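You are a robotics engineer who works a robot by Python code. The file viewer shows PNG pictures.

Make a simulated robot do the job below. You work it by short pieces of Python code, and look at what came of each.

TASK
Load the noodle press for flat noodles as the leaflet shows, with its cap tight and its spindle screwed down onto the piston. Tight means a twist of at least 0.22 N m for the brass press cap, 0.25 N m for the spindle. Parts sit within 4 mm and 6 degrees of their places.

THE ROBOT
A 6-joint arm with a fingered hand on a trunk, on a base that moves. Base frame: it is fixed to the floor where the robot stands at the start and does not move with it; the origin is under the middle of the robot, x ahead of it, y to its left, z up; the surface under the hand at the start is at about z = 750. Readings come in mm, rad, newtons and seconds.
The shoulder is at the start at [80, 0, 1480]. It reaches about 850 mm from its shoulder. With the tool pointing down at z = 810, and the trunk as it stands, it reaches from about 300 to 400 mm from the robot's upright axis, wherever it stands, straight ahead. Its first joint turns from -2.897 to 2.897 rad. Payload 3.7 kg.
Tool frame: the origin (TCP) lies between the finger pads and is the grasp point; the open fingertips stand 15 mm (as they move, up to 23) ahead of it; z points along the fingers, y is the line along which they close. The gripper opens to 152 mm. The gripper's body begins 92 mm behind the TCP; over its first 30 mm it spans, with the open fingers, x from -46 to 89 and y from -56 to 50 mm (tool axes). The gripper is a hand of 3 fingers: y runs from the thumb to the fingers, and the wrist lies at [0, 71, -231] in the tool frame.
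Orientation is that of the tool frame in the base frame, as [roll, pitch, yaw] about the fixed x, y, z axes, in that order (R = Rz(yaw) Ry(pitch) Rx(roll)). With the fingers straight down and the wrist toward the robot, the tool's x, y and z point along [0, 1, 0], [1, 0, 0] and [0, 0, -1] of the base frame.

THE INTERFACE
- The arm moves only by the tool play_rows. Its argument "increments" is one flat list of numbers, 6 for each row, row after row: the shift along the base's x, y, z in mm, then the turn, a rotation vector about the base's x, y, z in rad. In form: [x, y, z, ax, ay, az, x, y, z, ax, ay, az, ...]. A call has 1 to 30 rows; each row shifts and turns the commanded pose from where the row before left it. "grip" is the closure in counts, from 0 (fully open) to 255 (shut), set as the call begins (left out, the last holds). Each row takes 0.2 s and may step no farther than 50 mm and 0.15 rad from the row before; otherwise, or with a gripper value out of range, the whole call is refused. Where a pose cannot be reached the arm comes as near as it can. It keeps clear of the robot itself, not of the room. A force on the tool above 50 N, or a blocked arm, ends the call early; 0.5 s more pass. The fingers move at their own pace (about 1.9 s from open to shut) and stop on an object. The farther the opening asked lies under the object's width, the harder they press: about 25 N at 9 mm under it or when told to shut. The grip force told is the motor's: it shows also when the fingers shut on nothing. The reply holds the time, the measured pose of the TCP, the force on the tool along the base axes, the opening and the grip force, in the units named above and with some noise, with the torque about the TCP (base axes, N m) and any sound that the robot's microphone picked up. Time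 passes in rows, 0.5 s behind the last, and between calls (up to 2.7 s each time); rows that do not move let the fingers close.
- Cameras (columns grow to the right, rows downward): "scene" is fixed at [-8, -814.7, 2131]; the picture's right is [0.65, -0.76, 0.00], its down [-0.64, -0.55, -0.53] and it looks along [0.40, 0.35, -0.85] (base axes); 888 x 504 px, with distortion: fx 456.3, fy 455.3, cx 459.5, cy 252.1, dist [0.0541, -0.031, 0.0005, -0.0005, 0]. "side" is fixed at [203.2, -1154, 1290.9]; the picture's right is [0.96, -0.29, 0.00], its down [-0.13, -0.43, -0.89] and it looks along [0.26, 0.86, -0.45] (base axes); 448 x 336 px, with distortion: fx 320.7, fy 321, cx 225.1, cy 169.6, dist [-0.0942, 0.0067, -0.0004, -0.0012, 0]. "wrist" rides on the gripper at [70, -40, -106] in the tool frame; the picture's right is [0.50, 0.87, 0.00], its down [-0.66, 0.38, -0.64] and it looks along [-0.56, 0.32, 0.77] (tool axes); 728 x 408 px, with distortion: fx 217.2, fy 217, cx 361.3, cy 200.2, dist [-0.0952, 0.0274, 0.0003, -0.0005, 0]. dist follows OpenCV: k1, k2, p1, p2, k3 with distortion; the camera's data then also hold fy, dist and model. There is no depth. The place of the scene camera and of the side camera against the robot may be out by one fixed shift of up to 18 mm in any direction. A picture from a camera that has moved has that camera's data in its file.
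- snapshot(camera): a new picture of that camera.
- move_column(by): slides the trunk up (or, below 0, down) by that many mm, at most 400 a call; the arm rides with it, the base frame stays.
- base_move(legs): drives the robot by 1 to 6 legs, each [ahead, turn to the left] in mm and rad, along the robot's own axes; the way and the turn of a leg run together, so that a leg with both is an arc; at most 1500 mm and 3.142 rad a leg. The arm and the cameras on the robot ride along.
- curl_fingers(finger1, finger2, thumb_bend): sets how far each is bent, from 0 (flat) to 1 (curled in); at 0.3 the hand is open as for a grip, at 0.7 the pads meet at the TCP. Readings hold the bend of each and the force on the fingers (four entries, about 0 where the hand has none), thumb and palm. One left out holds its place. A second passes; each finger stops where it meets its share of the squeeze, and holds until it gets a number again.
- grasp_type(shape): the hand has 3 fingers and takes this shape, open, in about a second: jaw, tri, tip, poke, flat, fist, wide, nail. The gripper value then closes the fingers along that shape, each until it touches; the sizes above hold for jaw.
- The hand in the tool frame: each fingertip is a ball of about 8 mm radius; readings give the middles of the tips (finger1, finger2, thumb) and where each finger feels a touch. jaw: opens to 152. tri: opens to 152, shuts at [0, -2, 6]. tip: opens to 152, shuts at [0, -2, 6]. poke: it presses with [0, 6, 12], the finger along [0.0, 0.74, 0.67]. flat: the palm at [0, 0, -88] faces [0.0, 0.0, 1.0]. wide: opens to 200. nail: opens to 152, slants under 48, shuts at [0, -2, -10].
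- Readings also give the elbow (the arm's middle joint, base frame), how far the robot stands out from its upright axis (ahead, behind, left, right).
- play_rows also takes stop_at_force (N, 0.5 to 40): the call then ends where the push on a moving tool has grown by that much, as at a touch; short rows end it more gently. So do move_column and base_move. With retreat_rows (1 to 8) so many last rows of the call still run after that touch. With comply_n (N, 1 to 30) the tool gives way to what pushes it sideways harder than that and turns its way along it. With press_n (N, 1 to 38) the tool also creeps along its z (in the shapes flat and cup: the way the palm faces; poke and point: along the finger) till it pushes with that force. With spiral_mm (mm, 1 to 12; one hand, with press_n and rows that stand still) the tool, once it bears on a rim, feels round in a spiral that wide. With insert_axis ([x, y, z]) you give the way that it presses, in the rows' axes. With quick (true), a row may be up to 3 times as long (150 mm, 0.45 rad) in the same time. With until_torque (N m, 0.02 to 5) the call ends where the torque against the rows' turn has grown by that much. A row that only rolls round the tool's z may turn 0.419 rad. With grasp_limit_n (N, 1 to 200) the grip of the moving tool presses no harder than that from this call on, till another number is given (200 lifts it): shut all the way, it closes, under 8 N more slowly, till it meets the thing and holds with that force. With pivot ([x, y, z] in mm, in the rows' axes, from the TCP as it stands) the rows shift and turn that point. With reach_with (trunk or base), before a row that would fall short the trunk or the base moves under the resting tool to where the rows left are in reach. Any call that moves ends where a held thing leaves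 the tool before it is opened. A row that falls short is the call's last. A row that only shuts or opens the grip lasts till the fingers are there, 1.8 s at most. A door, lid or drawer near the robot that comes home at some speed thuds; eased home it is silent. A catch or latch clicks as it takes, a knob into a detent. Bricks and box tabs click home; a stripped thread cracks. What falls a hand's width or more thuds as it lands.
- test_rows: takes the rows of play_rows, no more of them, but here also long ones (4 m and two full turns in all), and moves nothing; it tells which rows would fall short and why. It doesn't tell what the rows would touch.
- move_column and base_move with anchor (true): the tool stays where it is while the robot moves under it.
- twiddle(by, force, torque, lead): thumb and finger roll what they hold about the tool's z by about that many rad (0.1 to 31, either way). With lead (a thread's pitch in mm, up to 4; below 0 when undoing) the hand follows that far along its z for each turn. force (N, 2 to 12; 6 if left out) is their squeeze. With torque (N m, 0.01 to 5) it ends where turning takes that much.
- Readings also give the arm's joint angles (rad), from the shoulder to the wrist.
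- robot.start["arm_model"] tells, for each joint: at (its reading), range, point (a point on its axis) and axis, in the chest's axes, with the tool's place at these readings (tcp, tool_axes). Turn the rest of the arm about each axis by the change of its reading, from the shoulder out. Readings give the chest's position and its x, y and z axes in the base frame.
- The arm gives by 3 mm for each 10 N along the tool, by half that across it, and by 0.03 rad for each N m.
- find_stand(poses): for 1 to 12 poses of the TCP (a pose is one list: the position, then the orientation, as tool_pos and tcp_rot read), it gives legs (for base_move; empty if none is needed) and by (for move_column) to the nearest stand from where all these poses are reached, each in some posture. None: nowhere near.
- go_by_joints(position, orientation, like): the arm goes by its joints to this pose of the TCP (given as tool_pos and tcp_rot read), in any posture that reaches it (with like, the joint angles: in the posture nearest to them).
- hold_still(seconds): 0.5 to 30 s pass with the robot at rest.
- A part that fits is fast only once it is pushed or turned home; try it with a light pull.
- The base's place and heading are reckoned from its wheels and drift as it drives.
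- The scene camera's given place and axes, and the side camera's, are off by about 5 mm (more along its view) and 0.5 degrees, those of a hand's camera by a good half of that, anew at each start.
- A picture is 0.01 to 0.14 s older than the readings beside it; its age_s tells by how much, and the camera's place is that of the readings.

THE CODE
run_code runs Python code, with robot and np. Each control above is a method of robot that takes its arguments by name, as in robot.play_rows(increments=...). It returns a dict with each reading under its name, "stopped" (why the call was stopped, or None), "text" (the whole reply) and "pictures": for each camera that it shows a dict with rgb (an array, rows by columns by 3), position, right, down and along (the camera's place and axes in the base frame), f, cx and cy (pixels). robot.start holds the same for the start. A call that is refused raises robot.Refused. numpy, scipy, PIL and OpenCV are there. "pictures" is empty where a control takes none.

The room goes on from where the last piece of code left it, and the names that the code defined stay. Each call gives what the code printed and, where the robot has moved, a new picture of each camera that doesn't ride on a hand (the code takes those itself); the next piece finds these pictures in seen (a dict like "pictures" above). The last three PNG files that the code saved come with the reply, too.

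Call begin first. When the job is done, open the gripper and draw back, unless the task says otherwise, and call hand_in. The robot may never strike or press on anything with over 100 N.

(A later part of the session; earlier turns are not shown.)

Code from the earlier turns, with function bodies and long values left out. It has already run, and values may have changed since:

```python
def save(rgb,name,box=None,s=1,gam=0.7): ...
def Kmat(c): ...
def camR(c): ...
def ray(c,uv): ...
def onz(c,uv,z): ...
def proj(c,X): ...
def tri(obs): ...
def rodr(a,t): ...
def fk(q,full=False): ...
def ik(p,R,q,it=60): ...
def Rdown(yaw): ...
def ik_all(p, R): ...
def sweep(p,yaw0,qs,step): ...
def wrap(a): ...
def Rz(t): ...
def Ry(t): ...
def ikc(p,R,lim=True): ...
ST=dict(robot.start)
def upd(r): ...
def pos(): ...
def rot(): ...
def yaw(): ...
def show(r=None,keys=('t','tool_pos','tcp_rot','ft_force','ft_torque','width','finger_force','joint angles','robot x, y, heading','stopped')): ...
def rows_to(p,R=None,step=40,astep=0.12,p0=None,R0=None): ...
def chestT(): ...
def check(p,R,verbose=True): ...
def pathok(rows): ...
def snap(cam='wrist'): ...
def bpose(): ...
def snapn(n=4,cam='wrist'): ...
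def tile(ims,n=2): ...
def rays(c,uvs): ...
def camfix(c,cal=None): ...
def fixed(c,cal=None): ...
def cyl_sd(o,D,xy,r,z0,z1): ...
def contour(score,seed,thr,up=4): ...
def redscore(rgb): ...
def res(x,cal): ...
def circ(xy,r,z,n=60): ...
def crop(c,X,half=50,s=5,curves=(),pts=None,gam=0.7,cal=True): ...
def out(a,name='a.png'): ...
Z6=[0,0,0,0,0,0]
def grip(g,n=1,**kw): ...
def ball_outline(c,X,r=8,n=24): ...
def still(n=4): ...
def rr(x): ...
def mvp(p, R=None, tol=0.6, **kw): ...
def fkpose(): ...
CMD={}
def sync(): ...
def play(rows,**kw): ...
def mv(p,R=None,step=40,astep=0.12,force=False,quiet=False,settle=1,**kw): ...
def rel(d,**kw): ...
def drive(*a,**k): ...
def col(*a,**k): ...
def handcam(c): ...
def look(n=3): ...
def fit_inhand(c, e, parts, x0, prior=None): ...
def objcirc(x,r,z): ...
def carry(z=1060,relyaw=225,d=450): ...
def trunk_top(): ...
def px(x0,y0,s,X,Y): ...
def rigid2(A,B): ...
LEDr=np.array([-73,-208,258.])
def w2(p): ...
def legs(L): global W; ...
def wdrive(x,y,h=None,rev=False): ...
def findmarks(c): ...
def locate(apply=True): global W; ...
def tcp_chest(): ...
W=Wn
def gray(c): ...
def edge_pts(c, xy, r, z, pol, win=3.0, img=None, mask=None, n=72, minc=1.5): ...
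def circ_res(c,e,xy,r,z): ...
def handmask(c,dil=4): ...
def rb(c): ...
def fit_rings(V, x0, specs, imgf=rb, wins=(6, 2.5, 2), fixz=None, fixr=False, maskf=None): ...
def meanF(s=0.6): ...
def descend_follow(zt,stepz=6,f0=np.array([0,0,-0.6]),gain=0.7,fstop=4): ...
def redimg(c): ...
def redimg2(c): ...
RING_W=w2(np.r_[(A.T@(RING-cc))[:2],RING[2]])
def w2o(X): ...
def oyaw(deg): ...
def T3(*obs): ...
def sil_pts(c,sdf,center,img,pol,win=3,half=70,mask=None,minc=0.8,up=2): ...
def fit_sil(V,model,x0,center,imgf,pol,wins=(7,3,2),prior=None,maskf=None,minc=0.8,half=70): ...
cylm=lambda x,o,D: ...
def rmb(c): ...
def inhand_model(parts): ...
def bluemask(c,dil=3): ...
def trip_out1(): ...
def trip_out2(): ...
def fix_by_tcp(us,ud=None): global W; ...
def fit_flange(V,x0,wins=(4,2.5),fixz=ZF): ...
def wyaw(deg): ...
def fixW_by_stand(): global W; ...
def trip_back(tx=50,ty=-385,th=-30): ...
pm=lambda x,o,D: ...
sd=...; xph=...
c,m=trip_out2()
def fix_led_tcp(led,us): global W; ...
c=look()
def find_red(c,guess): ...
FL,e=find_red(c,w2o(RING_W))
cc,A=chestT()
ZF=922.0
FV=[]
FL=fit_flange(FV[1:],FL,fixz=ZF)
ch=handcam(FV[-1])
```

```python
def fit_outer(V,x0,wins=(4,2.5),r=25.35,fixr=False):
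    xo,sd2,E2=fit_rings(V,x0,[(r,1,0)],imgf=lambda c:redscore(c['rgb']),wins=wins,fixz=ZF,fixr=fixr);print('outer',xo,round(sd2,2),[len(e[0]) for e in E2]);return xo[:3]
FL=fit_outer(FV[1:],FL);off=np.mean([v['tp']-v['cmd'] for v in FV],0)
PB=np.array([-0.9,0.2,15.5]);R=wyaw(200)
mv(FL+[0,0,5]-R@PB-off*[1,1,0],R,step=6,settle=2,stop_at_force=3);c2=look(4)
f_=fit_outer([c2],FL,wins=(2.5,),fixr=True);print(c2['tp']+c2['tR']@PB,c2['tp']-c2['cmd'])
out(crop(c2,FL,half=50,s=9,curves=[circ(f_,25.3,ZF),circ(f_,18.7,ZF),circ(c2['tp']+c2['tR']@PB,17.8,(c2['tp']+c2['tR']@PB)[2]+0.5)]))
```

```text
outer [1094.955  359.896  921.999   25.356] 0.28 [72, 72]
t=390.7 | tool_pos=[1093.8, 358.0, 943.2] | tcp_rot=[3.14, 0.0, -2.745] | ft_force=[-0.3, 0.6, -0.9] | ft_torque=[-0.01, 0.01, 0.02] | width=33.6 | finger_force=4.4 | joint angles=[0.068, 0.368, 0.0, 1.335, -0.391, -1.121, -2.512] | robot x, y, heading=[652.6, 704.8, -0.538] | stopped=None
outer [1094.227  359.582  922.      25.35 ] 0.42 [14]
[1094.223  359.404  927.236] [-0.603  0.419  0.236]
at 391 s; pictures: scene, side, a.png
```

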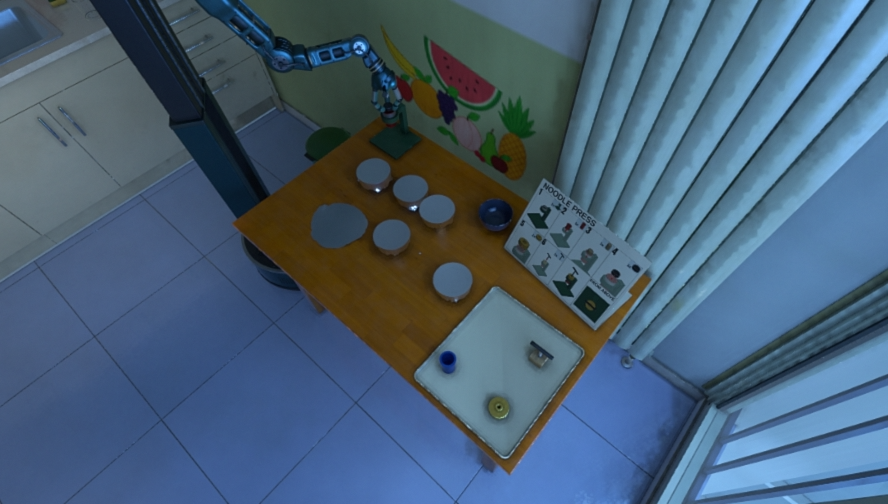

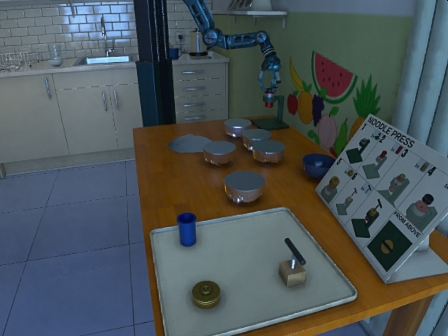

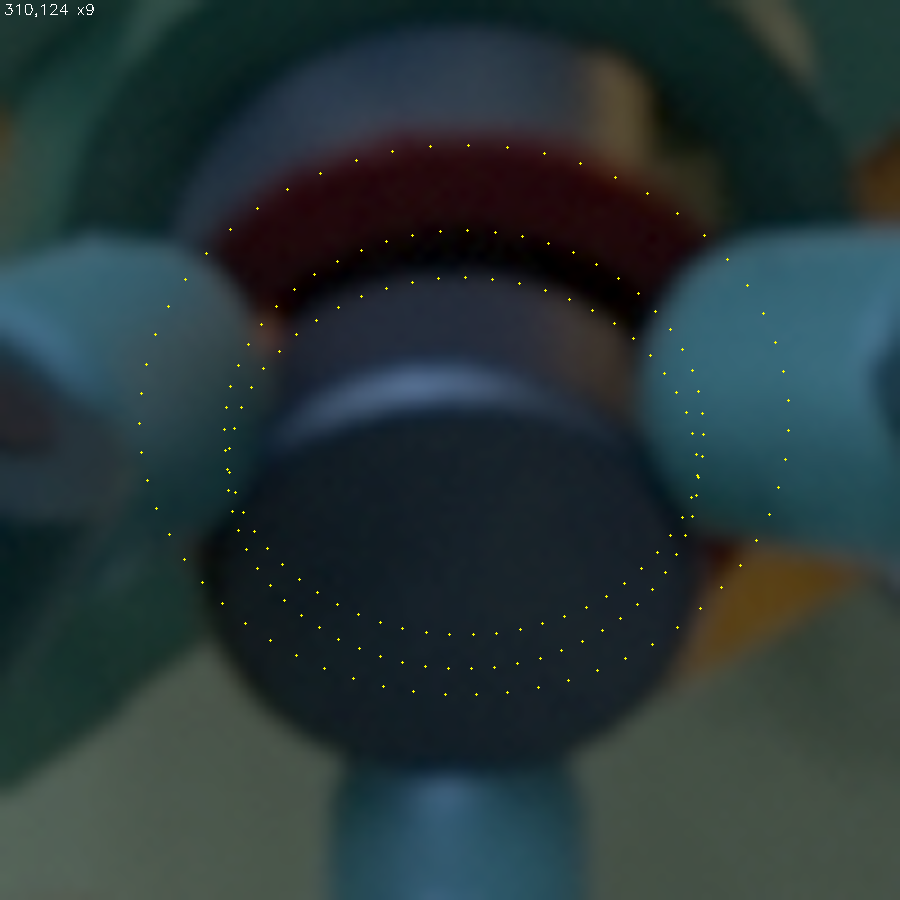

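```python
def camdirs():
    R=CMD['R'];return R@np.array([0.5,0.866,0]),R@np.array([-0.866,0.5,0])  # picture right, away from camera (picture down)
rt,aw=camdirs();rel(0.8*rt+0.3*aw,quiet=True)
for k in range(10):
    r=play([[0,0,-1,0,0,0],Z6],stop_at_force=3)
    F=meanF();print(round(CMD['p'][2],1),F,ST['ft_torque'],ST['finger forces'],ST.get('touch'))
    if F[2]>0.8 or r['stopped']: break
c2=look(4);out(crop(c2,(361,175),half=50,s=9))
```

```text
941.5 [-0.14  0.14 -0.13] [-0.03, -0.01, 0.02] [2.5, 3.7, 0.0, 0.0, 4.0, 0.1] [[15.2, 9.5, 4.3], [-16.5, 8.9, 6.0], [-1.8, -18.4, 5.9]]
940.5 [ 0.23 -0.08 -0.31] [-0.03, 0.01, 0.02] [2.3, 4.2, 0.0, 0.1, 4.0, 0.0] [[15.1, 9.3, 5.8], [-17.5, 8.9, 6.6], [-1.5, -18.0, 6.8]]
939.5 [ 0.63 -0.52 -0.35] [0.0, 0.01, 0.02] [2.4, 4.0, 0.1, 0.1, 3.9, 0.1] [[15.2, 9.0, 6.1], [-16.8, 8.4, 6.0], [-0.1, -18.0, 6.0]]
938.5 [ 0.12  0.25 -0.12] [-0.01, 0.02, 0.01] [2.3, 3.9, 0.0, 0.1, 4.0, 0.0] [[14.4, 9.3, 6.4], [-17.2, 9.6, 6.1], [-1.0, -18.3, 6.5]]
937.5 [-0.44  0.07  1.61] [0.02, 0.01, -0.01] [3.9, 5.3, 0.0, 0.1, 4.2, 0.0] [[17.2, 9.5, 9.6], [-17.0, 8.4, 9.0], [-0.9, -18.3, 5.9]]
at 399 s; pictures: scene, side, a.png
```

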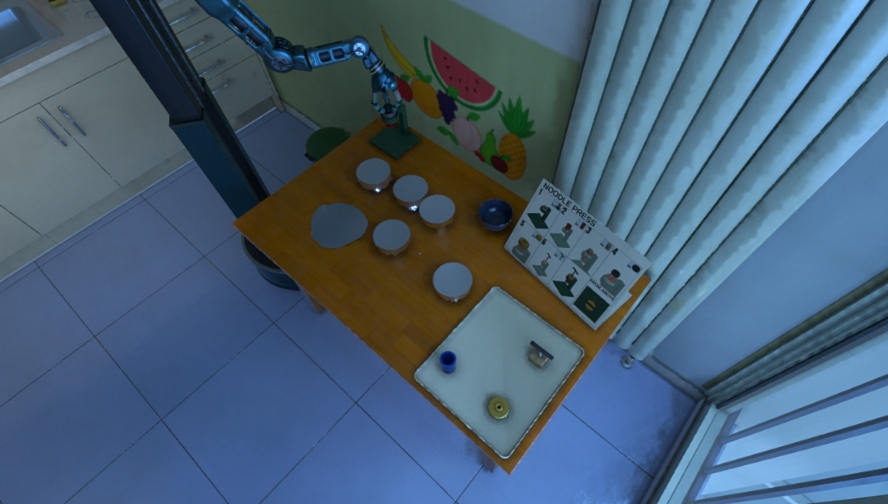

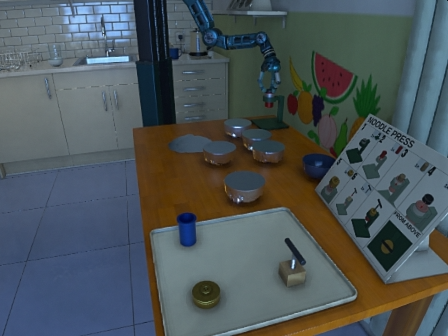

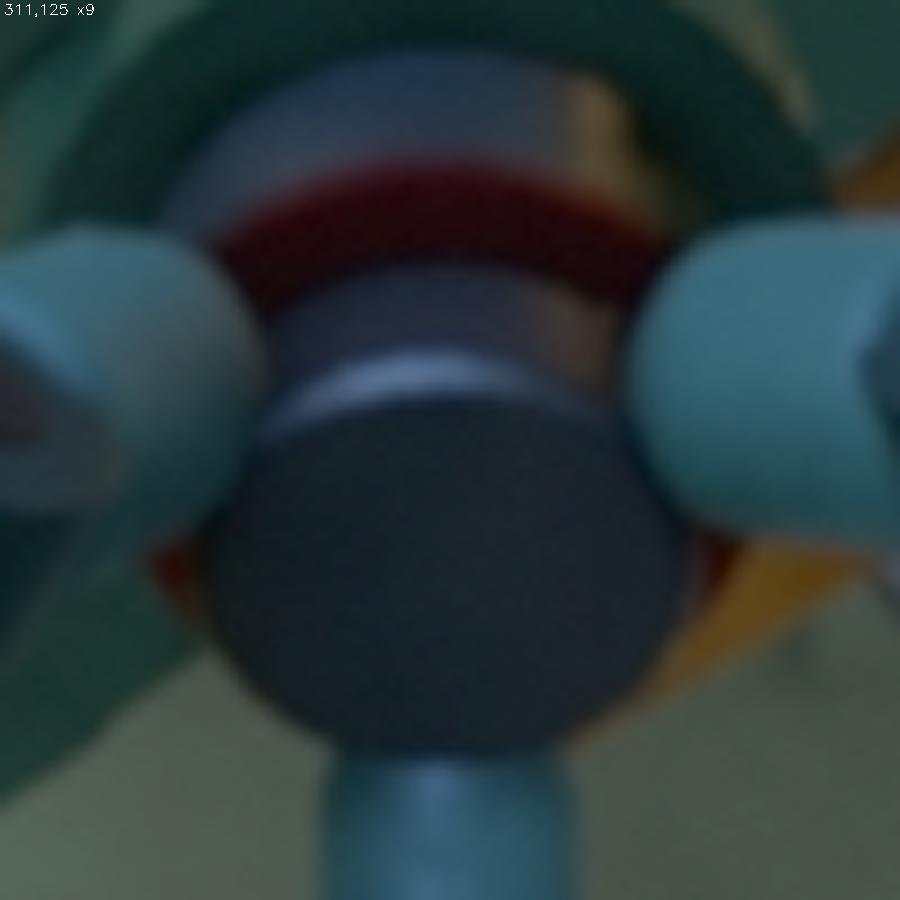

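```python
rel([0,0,0.4],quiet=True)
for g in (188,160,120):
    r=grip(g,2);show(r,('width','finger_force','ft_force','stopped'))
c=look();ims=[crop(c,FL,half=60,s=5)];DV=[c]
mv([FL[0],FL[1],965],step=10,quiet=True);c=look();ims.append(crop(c,FL,half=60,s=5));DV.append(c)
for yw in (200,165):
    R=wyaw(yw);p=FL-R@np.array([50,-29,0]);p[2]=975
    try: mv(p,R,settle=2,quiet=True)
    except Exception as e: print(e)
    c=look();DV.append(c);ims.append(crop(c,FL,half=60,s=5))
out(tile(ims,2))
```

```text
width=40.2 | finger_force=0.1 | ft_force=[-1.0, 0.8, -0.7] | stopped=None
width=54.7 | finger_force=0.1 | ft_force=[0.8, 0.0, -0.4] | stopped=None
width=79.2 | finger_force=0.2 | ft_force=[-0.6, 0.1, 0.2] | stopped=None
at 407 s; pictures: scene, side, a.png
```

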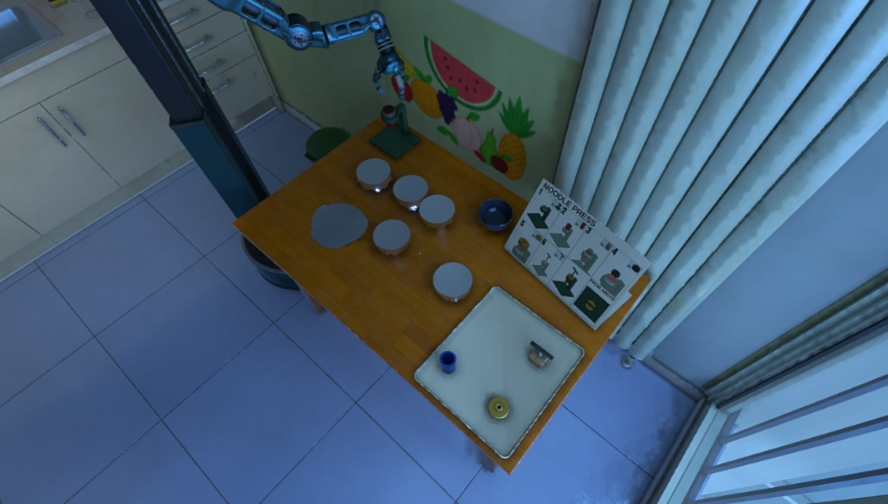

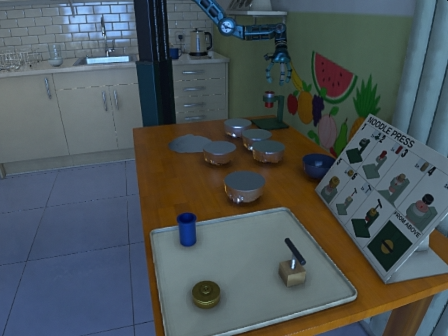

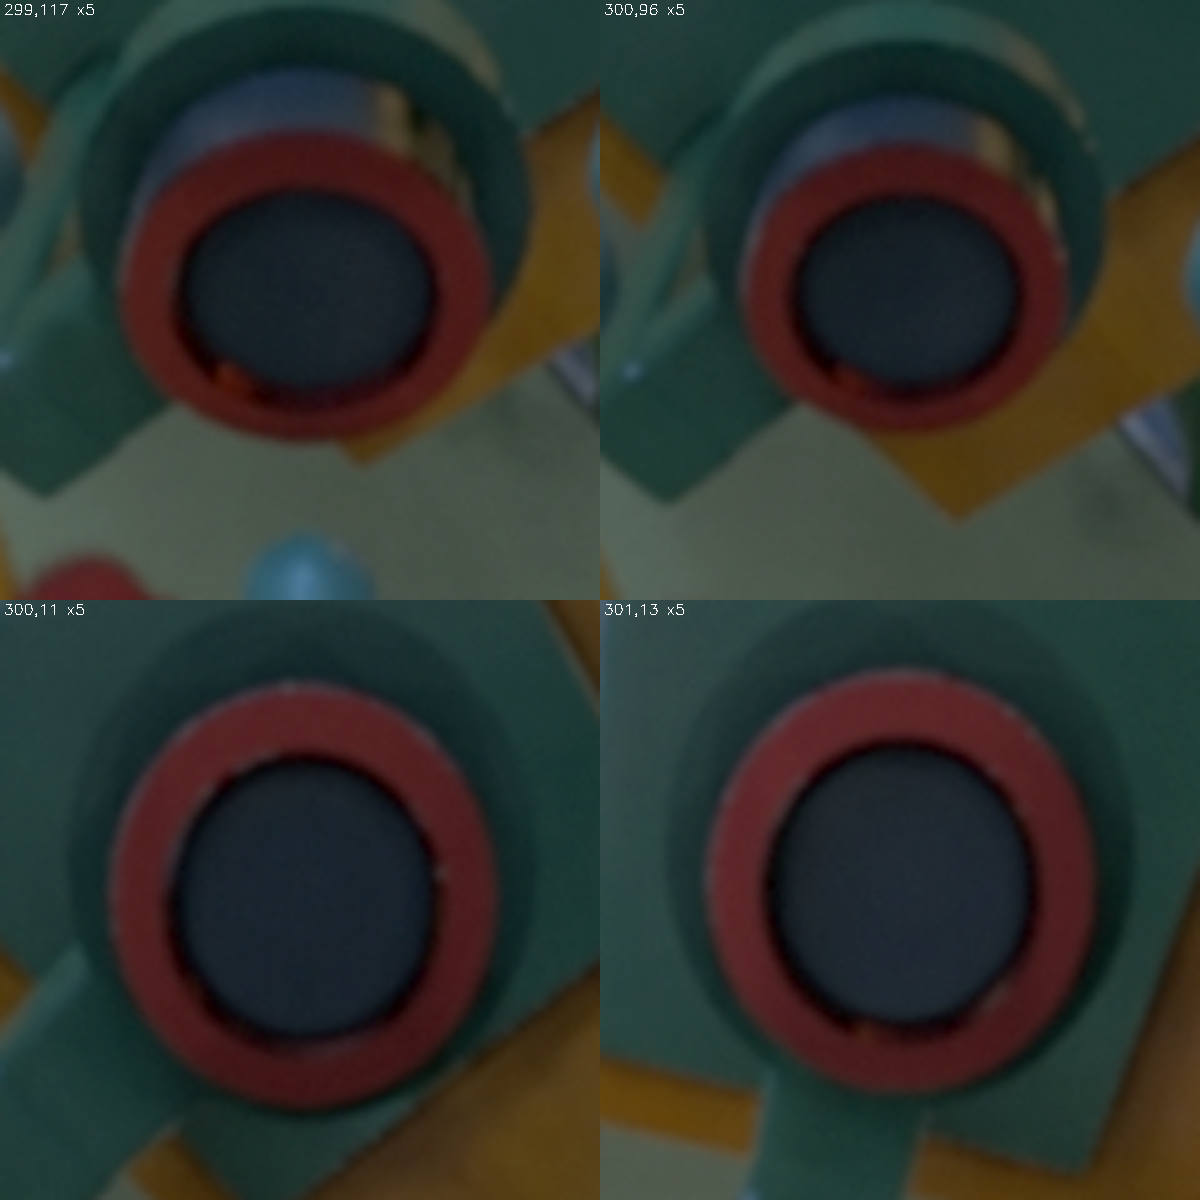

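```python
fixW_by_stand()
trip_back(30,-385,-35)
col(-130)
c=look();save(c['rgb'],'a.png',None,2)
CP=w2o([308,-687,780]);print(CP,proj(c,CP))
```

```text
stand fix [ -1.806 -11.095]
t=409.8 | tool_pos=[1041.8, 474.5, 1059.4] | tcp_rot=[3.141, 0.001, -2.894] | ft_force=[-0.1, 0.2, -0.6] | ft_torque=[0.02, -0.04, 0.01] | width=79.6 | finger_force=0.0 | joint angles=[-0.161, 0.192, 0.0, 2.068, -0.559, -1.766, -2.45] | robot x, y, heading=[652.6, 704.8, -0.54] | stopped=None
legs [[-280, 0]] cmd [221.554 824.853  -0.584] odo [225.424 825.024  -0.587] None width 79.6
legs [[0.0, 0.867], [-378.334, 0.0]] cmd [-140.     720.       0.281] odo [-138.898  730.157    0.255] None width 79.6
LED fix [ 3.77  12.149]
legs [[0.0, -1.861], [637.388, 0.0]] cmd [-150.     100.      -1.593] odo [-126.29    80.454   -1.56 ] None width 79.6
marks [None, array([293.869, 353.153])]
legs [[0.0, 0.346], [504.097, 0.0], [0.0, 0.62]] cmd [  30.    -385.      -0.611] odo [  32.798 -396.158   -0.619] None width 79.6
t=433.1 | tool_pos=[659.6, -635.2, 930.9] | chest position=[279.2, -394.8, 1350.5] | stopped=None
[ 569.707 -679.539  780.   ] [[391.805   6.037]]
at 433 s; pictures: scene, side, a.png
```

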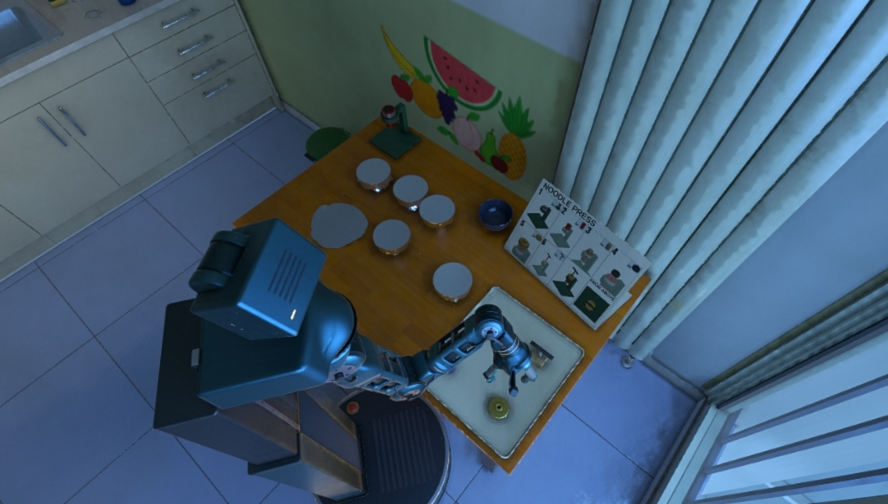

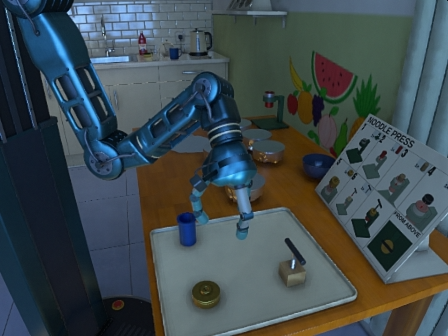

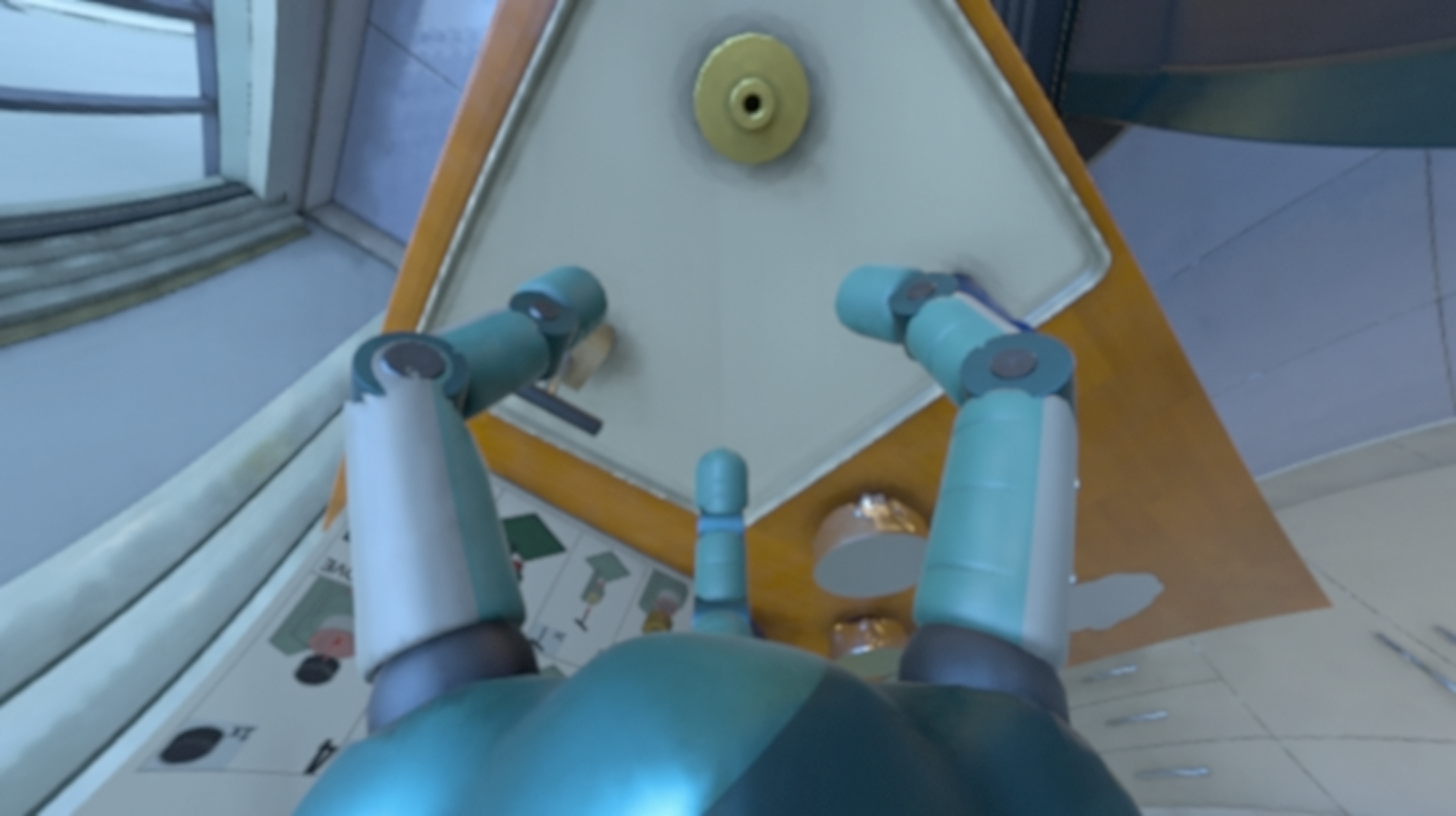

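```python
CV=[c];CP=onz(fixed(c),(376,51.5),786);print(CP)
grip(60,1)
for yw,off,z in ((190,45,860),(190,0,840),(150,0,850),(190,-25,830)):
    R=Rdown(np.radians(yw));p=CP-R@np.array([0.866*off,-0.5*off,0]);p[2]=z
    try:
        mv(p,R,settle=2,quiet=True);CV.append(look())
    except Exception as e: print(e)
def yel(c): a=c['rgb'].astype(float);return (a[...,0]+a[...,1])/2-a[...,2]
xc,sd,Ec=fit_sil(CV,cylm,[*CP[:2],30,755.5,778],lambda x:[x[0],x[1],770],yel,1,wins=(6,3,2));print('cap',xc,sd)
out(tile([crop(v,[xc[0],xc[1],770],half=55,s=5,pts=e,curves=[circ(xc,xc[2],xc[3]),circ(xc,xc[2],xc[4])]) for v,e in zip(CV,Ec)],3))
```

```text
[ 604.093 -666.581  786.   ]
cap [ 604.391 -666.206   29.61   754.675  772.722] 0.21196904231917804
at 440 s; pictures: scene, side, a.png
```

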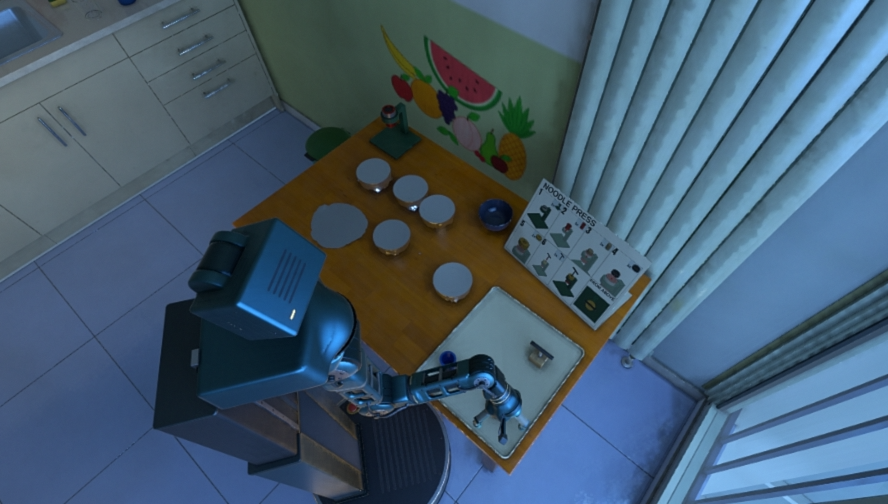

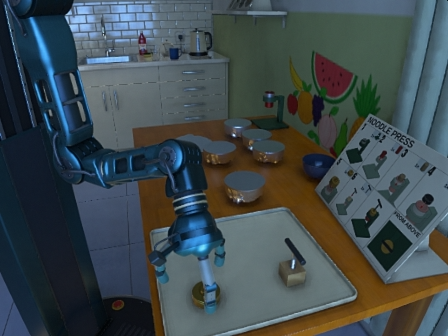

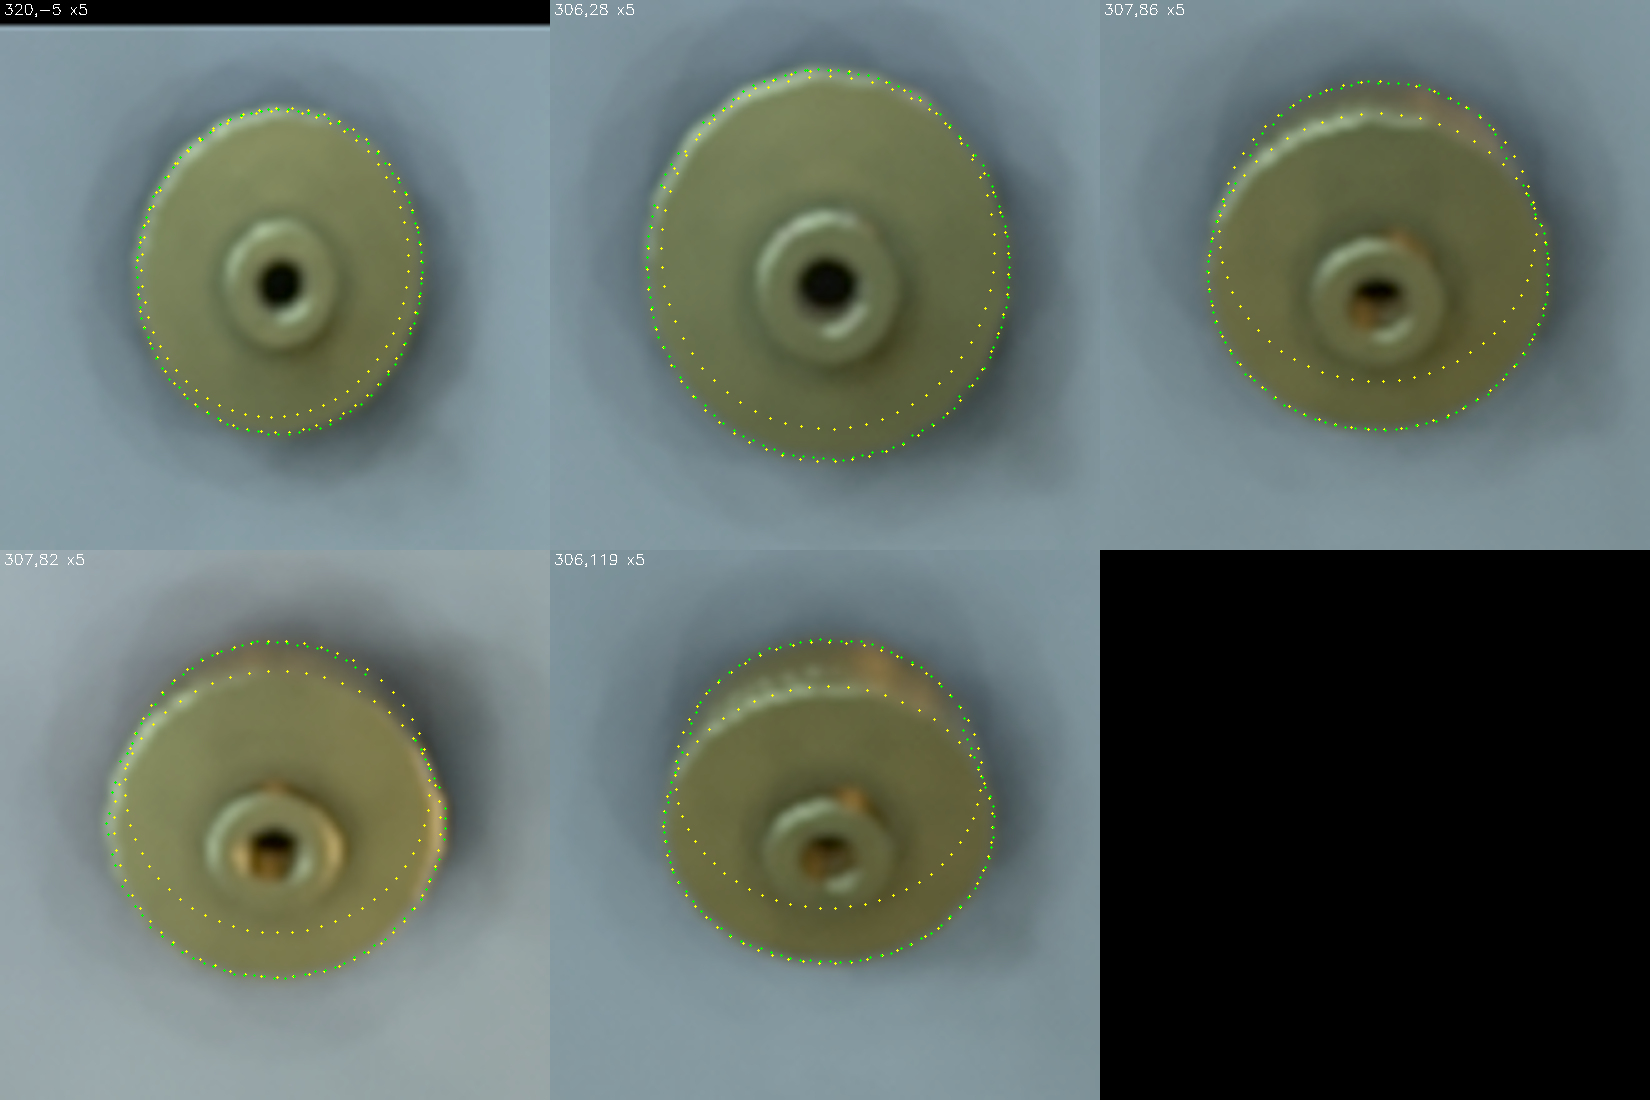

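```python
OC=[(320,-5),(306,28),(307,86),(307,82),(306,119)]
print('boss top',tri([(fixed(CV[i]),px(*OC[i],5,X-550*(i%3),Y-550*(i//3))) for i,X,Y in ((0,281,284),(1,828,288),(2,1377,304),(3,274,851),(4,828,858))]))
R=Rdown(np.radians(185))
mv([xc[0],xc[1],815],R,quiet=True);grip(125,1)
mv([xc[0],xc[1],795],R,step=8,settle=2,stop_at_force=3);c=look()
x1,sd,e=fit_sil([c],cylm,xc,lambda x:[x[0],x[1],770],yel,1,wins=(3,2),prior=lambda y:(y[2:]-xc[2:])*[1,10,1]);print(x1,sd,c['tp'],CMD['p'],ST['width'])
d=x1[:2]-c['tp'][:2]
r=mv([*(CMD['p'][:2]+d),772.5],R,step=5,stop_at_force=3)
if not r['stopped']:
    grip(144,1);r=grip(255,4,grasp_limit_n=6);r=grip(255,4,grasp_limit_n=14);print(r['text'])
    rel([0,0,25],step=5,stop_at_force=5);print(meanF(),ST['fingertips'])
    rel([0,0,40],step=10)
c=handcam(snapn(4));CH0=c
cm=inhand_model([(xc[2],0,xc[4]-xc[3])])
xch,sd,e=fit_sil([c],cm,[0,0,0,0,0],lambda x:x[:3]+[0,0,8],yel,1,wins=(4,2),prior=lambda y:[(y[2]-0)*1],maskf=bluemask);print(xch,sd,np.degrees(xch[3:]))
out(crop(c,(362,180),half=70,s=6,pts=e[0],curves=[objcirc(xch,xc[2],0),objcirc(xch,xc[2],18)]))
```

```text
boss top (array([ 604.012, -666.56 ,  780.034]), [0.4, 0.5, 0.5, 0.3, 0.1])
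t=443.4 | tool_pos=[603.6, -666.6, 794.6] | tcp_rot=[-3.139, -0.002, -3.052] | ft_force=[0.0, 0.1, -0.6] | ft_torque=[0.01, 0.0, -0.01] | width=77.4 | finger_force=0.0 | joint angles=[-0.009, -0.005, 0.0, 1.77, -0.559, -1.335, -2.208] | robot x, y, heading=[280.7, -395.2, -0.572] | stopped=None
[ 604.669 -666.337   29.433  754.672  773.61 ] 0.10082284825650589 [ 604.129 -666.544  794.848] [ 604.391 -666.206  795.   ] 77.4
t=445.0 | tool_pos=[603.8, -666.0, 771.1] | tcp_rot=[-3.139, -0.002, -3.052] | ft_force=[0.4, 0.7, 0.6] | ft_torque=[0.04, -0.02, -0.01] | width=77.4 | finger_force=0.2 | joint angles=[-0.01, -0.005, 0.0, 1.686, -0.572, -1.264, -2.157] | robot x, y, heading=[280.7, -395.2, -0.572] | stopped=None
t: 448.1
tool_pos: [603.7, -666.1, 770.7]
tcp_rot: [-3.139, -0.002, -3.052]
ft_force: [-0.1, -0.6, -0.7]
mean force: [-0.01, -0.34, 0.21]
ft_torque: [-0.01, -0.03, 0.02]
width: 54.4
finger_force: 13.5
shape: tri
bend: [0.56, 0.57, 0.56]
finger forces: [12.5, 12.1, 0.0, 0.1, 12.2, 0.0]
fingertips: [[30.7, 17.8, 6.7], [-29.2, 16.2, 5.4], [0.1, -34.5, 5.8]]
touch: [[25.5, 16.2, 5.5], [-24.0, 15.2, 6.3], [0.0, -29.1, 5.7]]
joint angles: [-0.01, -0.005, 0.0, 1.684, -0.572, -1.264, -2.157]
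elbow: [375.9, -452.6, 1011.4]
joints allow a turn about the tool's z of: [1.222, -0.524]
trunk travel left (down, up): [-710.0, 130.0]
robot x, y, heading: [280.7, -395.2, -0.572]
stands out: [475.0, 268.0, 304.0, 304.0]
chest position: [279.3, -395.0, 1350.5]
chest axes: [[0.8433, -0.5375, -0.0001], [0.5375, 0.8433, 0.0], [0.0001, -0.0001, 1.0]]
stops so far: 2
t=449.8 | tool_pos=[603.9, -666.4, 796.6] | tcp_rot=[-3.139, -0.002, -3.052] | ft_force=[0.0, -0.2, -1.7] | ft_torque=[0.0, 0.05, -0.01] | width=54.4 | finger_force=13.9 | joint angles=[-0.009, -0.005, 0.0, 1.78, -0.557, -1.342, -2.213] | robot x, y, heading=[280.7, -395.2, -0.572] | stopped=None
[ 0.11 -0.55 -2.06] [[30.7, 17.8, 6.7], [-29.2, 16.2, 5.4], [0.1, -34.5, 5.8]]
t=451.9 | tool_pos=[603.8, -667.5, 836.7] | tcp_rot=[-3.139, -0.002, -3.052] | ft_force=[-0.2, 0.1, -2.3] | ft_torque=[-0.01, -0.02, -0.02] | width=54.1 | finger_force=14.1 | joint angles=[-0.005, 0.01, 0.0, 1.913, -0.543, -1.468, -2.295] | robot x, y, heading=[280.7, -395.2, -0.572] | stopped=None
[ 0.062  0.267 -0.329 -0.019 -0.037] 0.09959268922565473 [-1.091 -2.105]
at 452 s; pictures: scene, side, a.png
```

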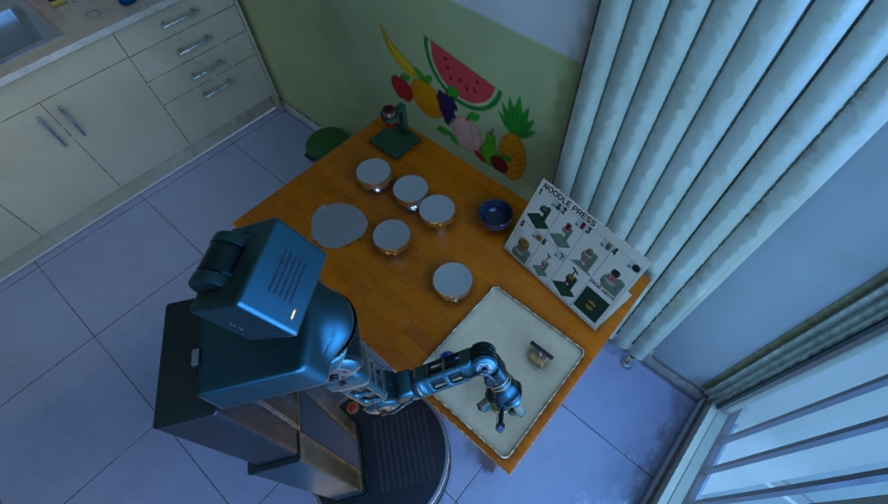

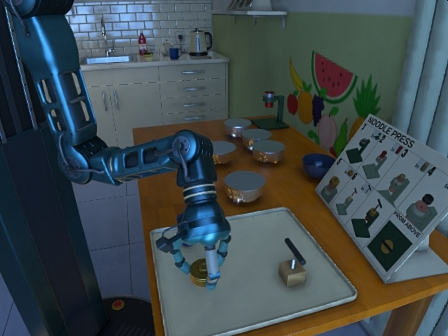

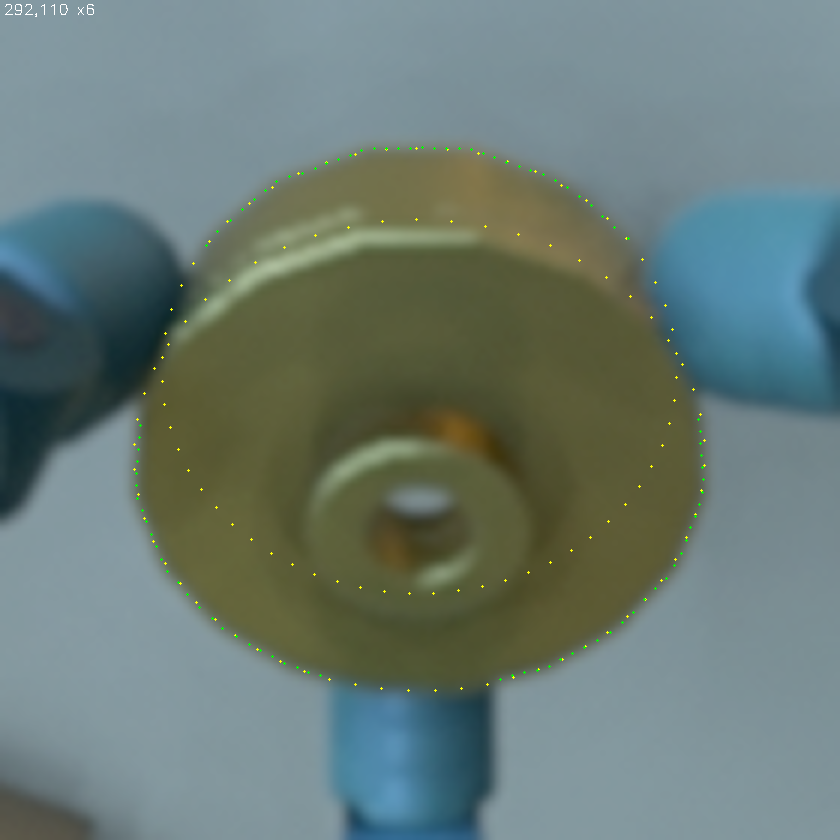

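```python
mv(CMD['p']+[30,20,70],step=20);trunk_top();carry()
trip_out1()
c,m=trip_out2()
out(tile([crop(c,w2(tcp_chest()),half=40,s=8,cal=False,curves=[[w2(tcp_chest())]]),crop(snap('side'),w2(tcp_chest()),half=40,s=8,cal=False,curves=[[w2(tcp_chest())]])],2),'b.png')
```

```text
t=453.4 | tool_pos=[634.4, -646.8, 908.1] | tcp_rot=[-3.139, -0.002, -3.052] | ft_force=[-0.9, 0.8, -1.5] | ft_torque=[-0.03, 0.03, 0.01] | width=54.1 | finger_force=14.0 | joint angles=[-0.119, 0.131, 0.0, 2.053, -0.597, -1.74, -2.349] | robot x, y, heading=[280.7, -395.2, -0.572] | stopped=None
t=455.6 | tool_pos=[634.4, -645.9, 1036.1] | chest position=[279.0, -395.7, 1480.7] | stopped=None
t=456.7 | tool_pos=[657.7, -637.5, 1061.1] | tcp_rot=[3.14, 0.003, -2.925] | ft_force=[0.0, 0.1, -2.6] | ft_torque=[-0.01, -0.01, 0.02] | width=54.2 | finger_force=14.0 | joint angles=[-0.152, 0.194, 0.0, 2.068, -0.553, -1.768, -2.452] | robot x, y, heading=[280.7, -395.2, -0.572] | stopped=None
legs [[-230, 0]] cmd [-156.496 -257.932   -0.615] odo [-157.621 -262.891   -0.615] None width 54.2
legs [[0.0, 2.144], [410.766, 0.0]] cmd [-140.     150.       1.529] odo [-107.957  148.365    1.453] None width 54.5
marks [None, None]
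legs [[0.0, 0.072], [540.832, 0.0]] cmd [-120.     690.       1.563] odo [-124.52   689.991    1.563] None width 54.5
marks [None, None]
legs [[0.0, -1.212], [407.092, 0.0]] cmd [260.    830.      0.351] odo [257.272 846.734   0.391] None width 55.1
[array([267.333, 262.333]), None]
LED [245.59  601.948 258.   ] [266.06  618.054 258.   ]
TCP px [[220.927  27.345]] [[200.343  50.397]]
at 478 s; pictures: scene, side, b.png
```

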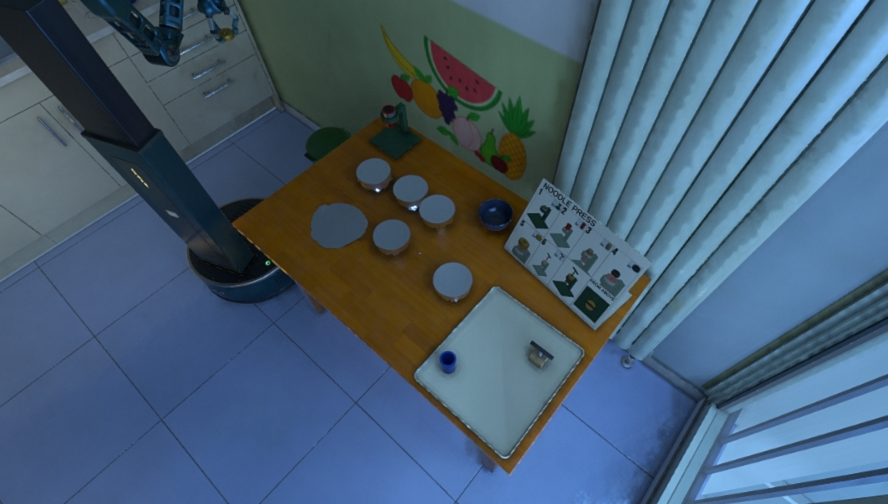

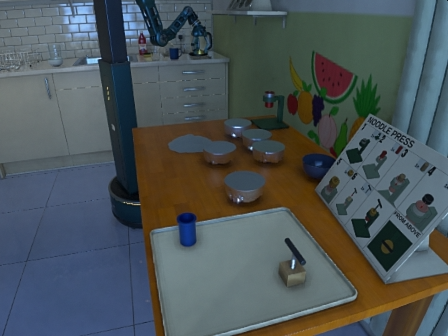

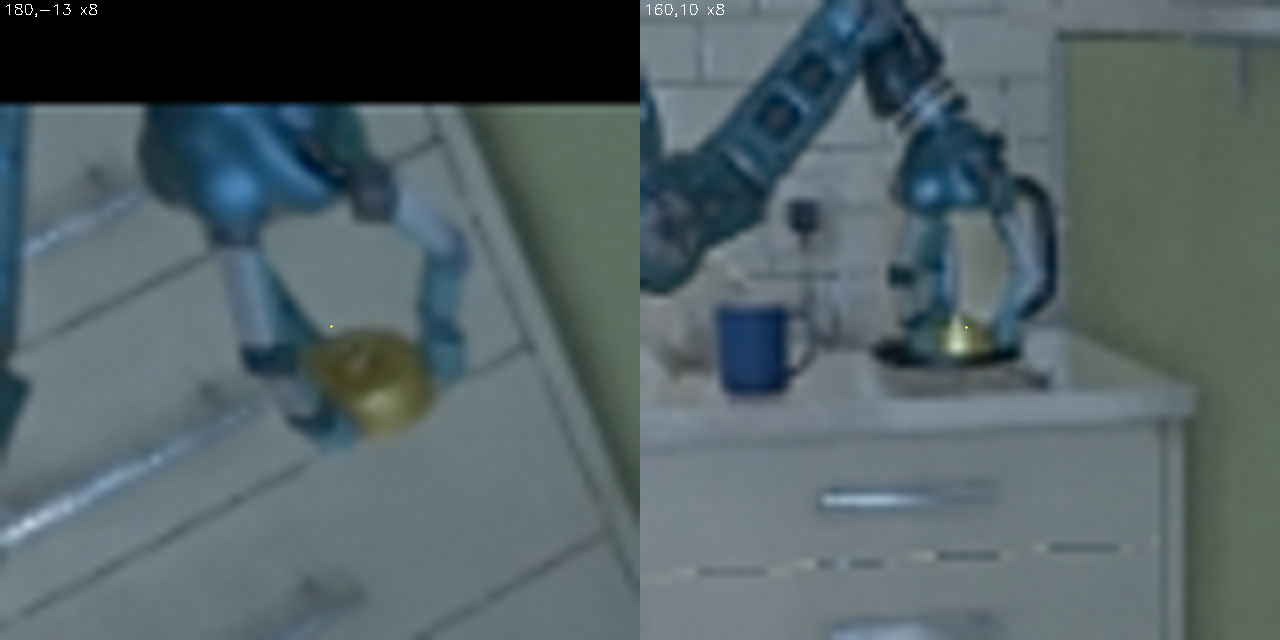

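```python
fix_led_tcp(m[0],px(180,-13,8,365,365))
wdrive(500,678,np.radians(-41))
c=look()
FL,e=find_red(c,w2o(RING_W));cc,A=chestT();print(FL,w2o(RING_W),A.T@(FL-cc))
save(c['rgb'],'a.png',None,2)
def yawmap(p,hz=None):
    cc,A=chestT();s=''
    if hz is not None: cc=np.array([cc[0],cc[1],hz])
    ok=[y for y in range(0,360,5) if ikc(A.T@(np.array(p)-cc),A.T@wyaw(y))]
    segs=[]
    for y in ok:
        if segs and y-segs[-1][1]==5: segs[-1][1]=y
        else: segs.append([y,y])
    return segs
for z in (922,935,960,1000): print(z,yawmap([*FL[:2],z]),yawmap([*FL[:2],z],1450))
```

```text
[258.636 838.367   0.371] -> [246.079 820.559   0.326]
legs [[0.0, -0.837], [291.203, 0.0], [0.0, -0.204]] cmd [500.    678.     -0.716] odo [498.371 682.261  -0.71 ] None width 54.4
[1161.854  371.503  922.   ] [1162.585  368.784  918.951] [ 532.161  -30.178 -557.709]
922 [[0, 5], [85, 215], [235, 355]] [[0, 0], [90, 215], [235, 355]]
935 [[0, 20], [70, 215], [235, 355]] [[105, 215], [235, 345]]
960 [[100, 215], [235, 350]] [[115, 215], [235, 335]]
1000 [[120, 215], [235, 330]] [[130, 215], [235, 320]]
at 483 s; pictures: scene, side, a.png
```

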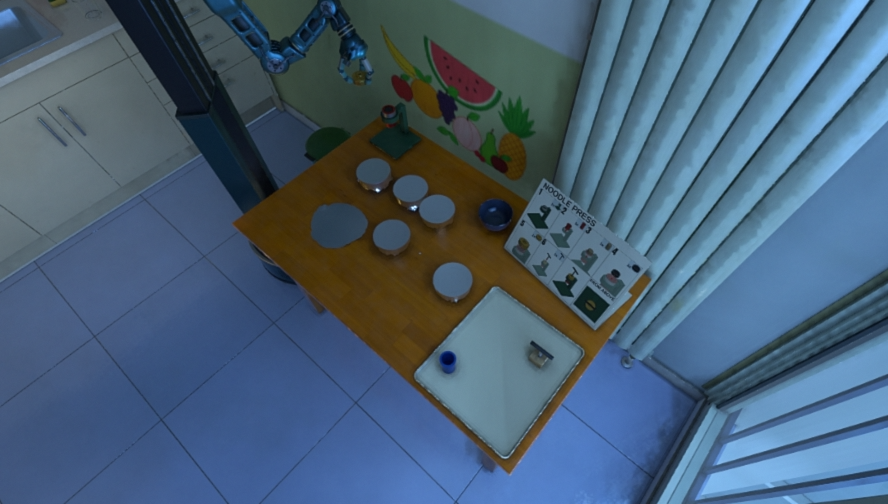

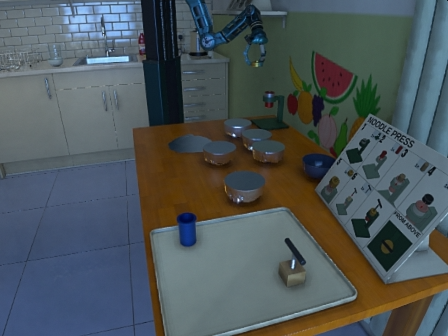

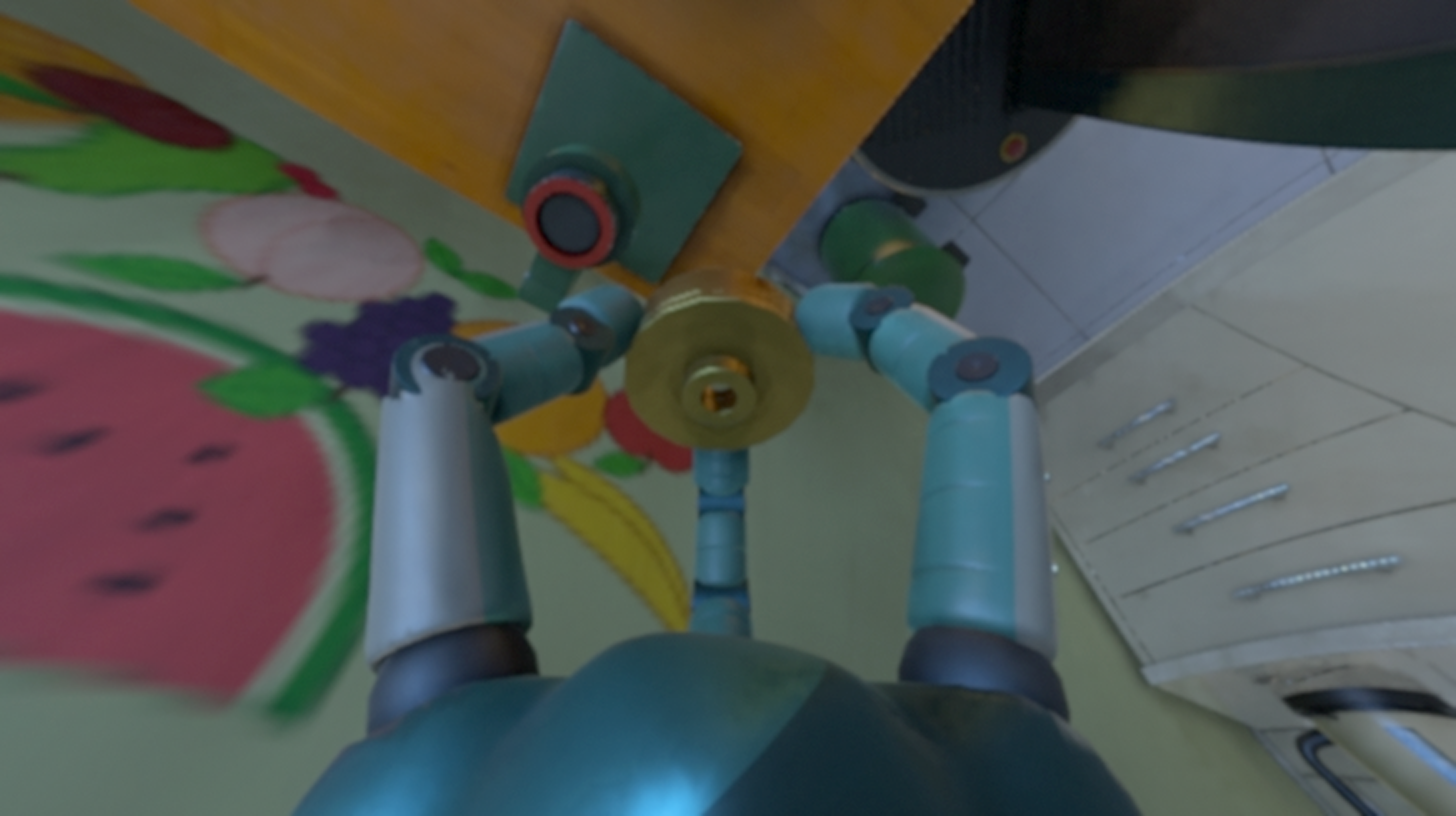

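```python
FV=[]
for yw,off,z in ((130,45,985),(170,45,985),(208,45,985),(208,35,965)):
    R=wyaw(yw);p=FL-R@np.array([0.866*off,-0.5*off,0]);p[2]=z
    try: mv(p,R,settle=2,quiet=True)
    except Exception as e: print(e);continue
    v=look();FV.append(v);FL=fit_outer([v],FL,wins=(6,3,2.5));print(yw,v['tp']-v['cmd'])
FL=fit_outer(FV[-2:],FL);off=np.mean([v['tp']-v['cmd'] for v in FV[-2:]],0)
ch=handcam(FV[-1]);cm=inhand_model([(29.5,0,19)])
xch,sd,e=fit_sil([CH0],cm,[0,0,-1.5,0,0],lambda x:x[:3]+[0,0,8],yel,1,wins=(4,2),prior=lambda y:[(y[2]+1.8)*1,y[3]*30,y[4]*30],maskf=bluemask);print(xch,sd,np.degrees(xch[3:]))
out(tile([crop(v,FL,half=60,s=5,curves=[circ(FL,25,ZF),circ(FL,18.7,ZF)]) for v in FV[-3:]]+[crop(ch,(362,180),half=60,s=5,curves=[objcirc(xch,29.5,0),objcirc(xch,29.5,19)])],2))
```

```text
outer [1163.269  370.266  922.      25.412] 0.08 [72]
130 [ 0.257  0.87  -0.053]
outer [1163.283  372.222  922.      25.536] 0.13 [72]
170 [0.373 0.504 0.449]
outer [1162.978  372.869  922.      25.351] 0.12 [72]
208 [ 0.263  0.019 -0.549]
outer [1162.723  372.384  922.      25.398] 0.14 [68]
208 [-0.176 -0.199  0.597]
outer [1162.88   372.709  922.      25.406] 0.2 [72, 68]
[-0.162  0.365 -1.054 -0.002 -0.004] 0.08630605045916596 [-0.142 -0.225]
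at 491 s; pictures: scene, side, a.png
```

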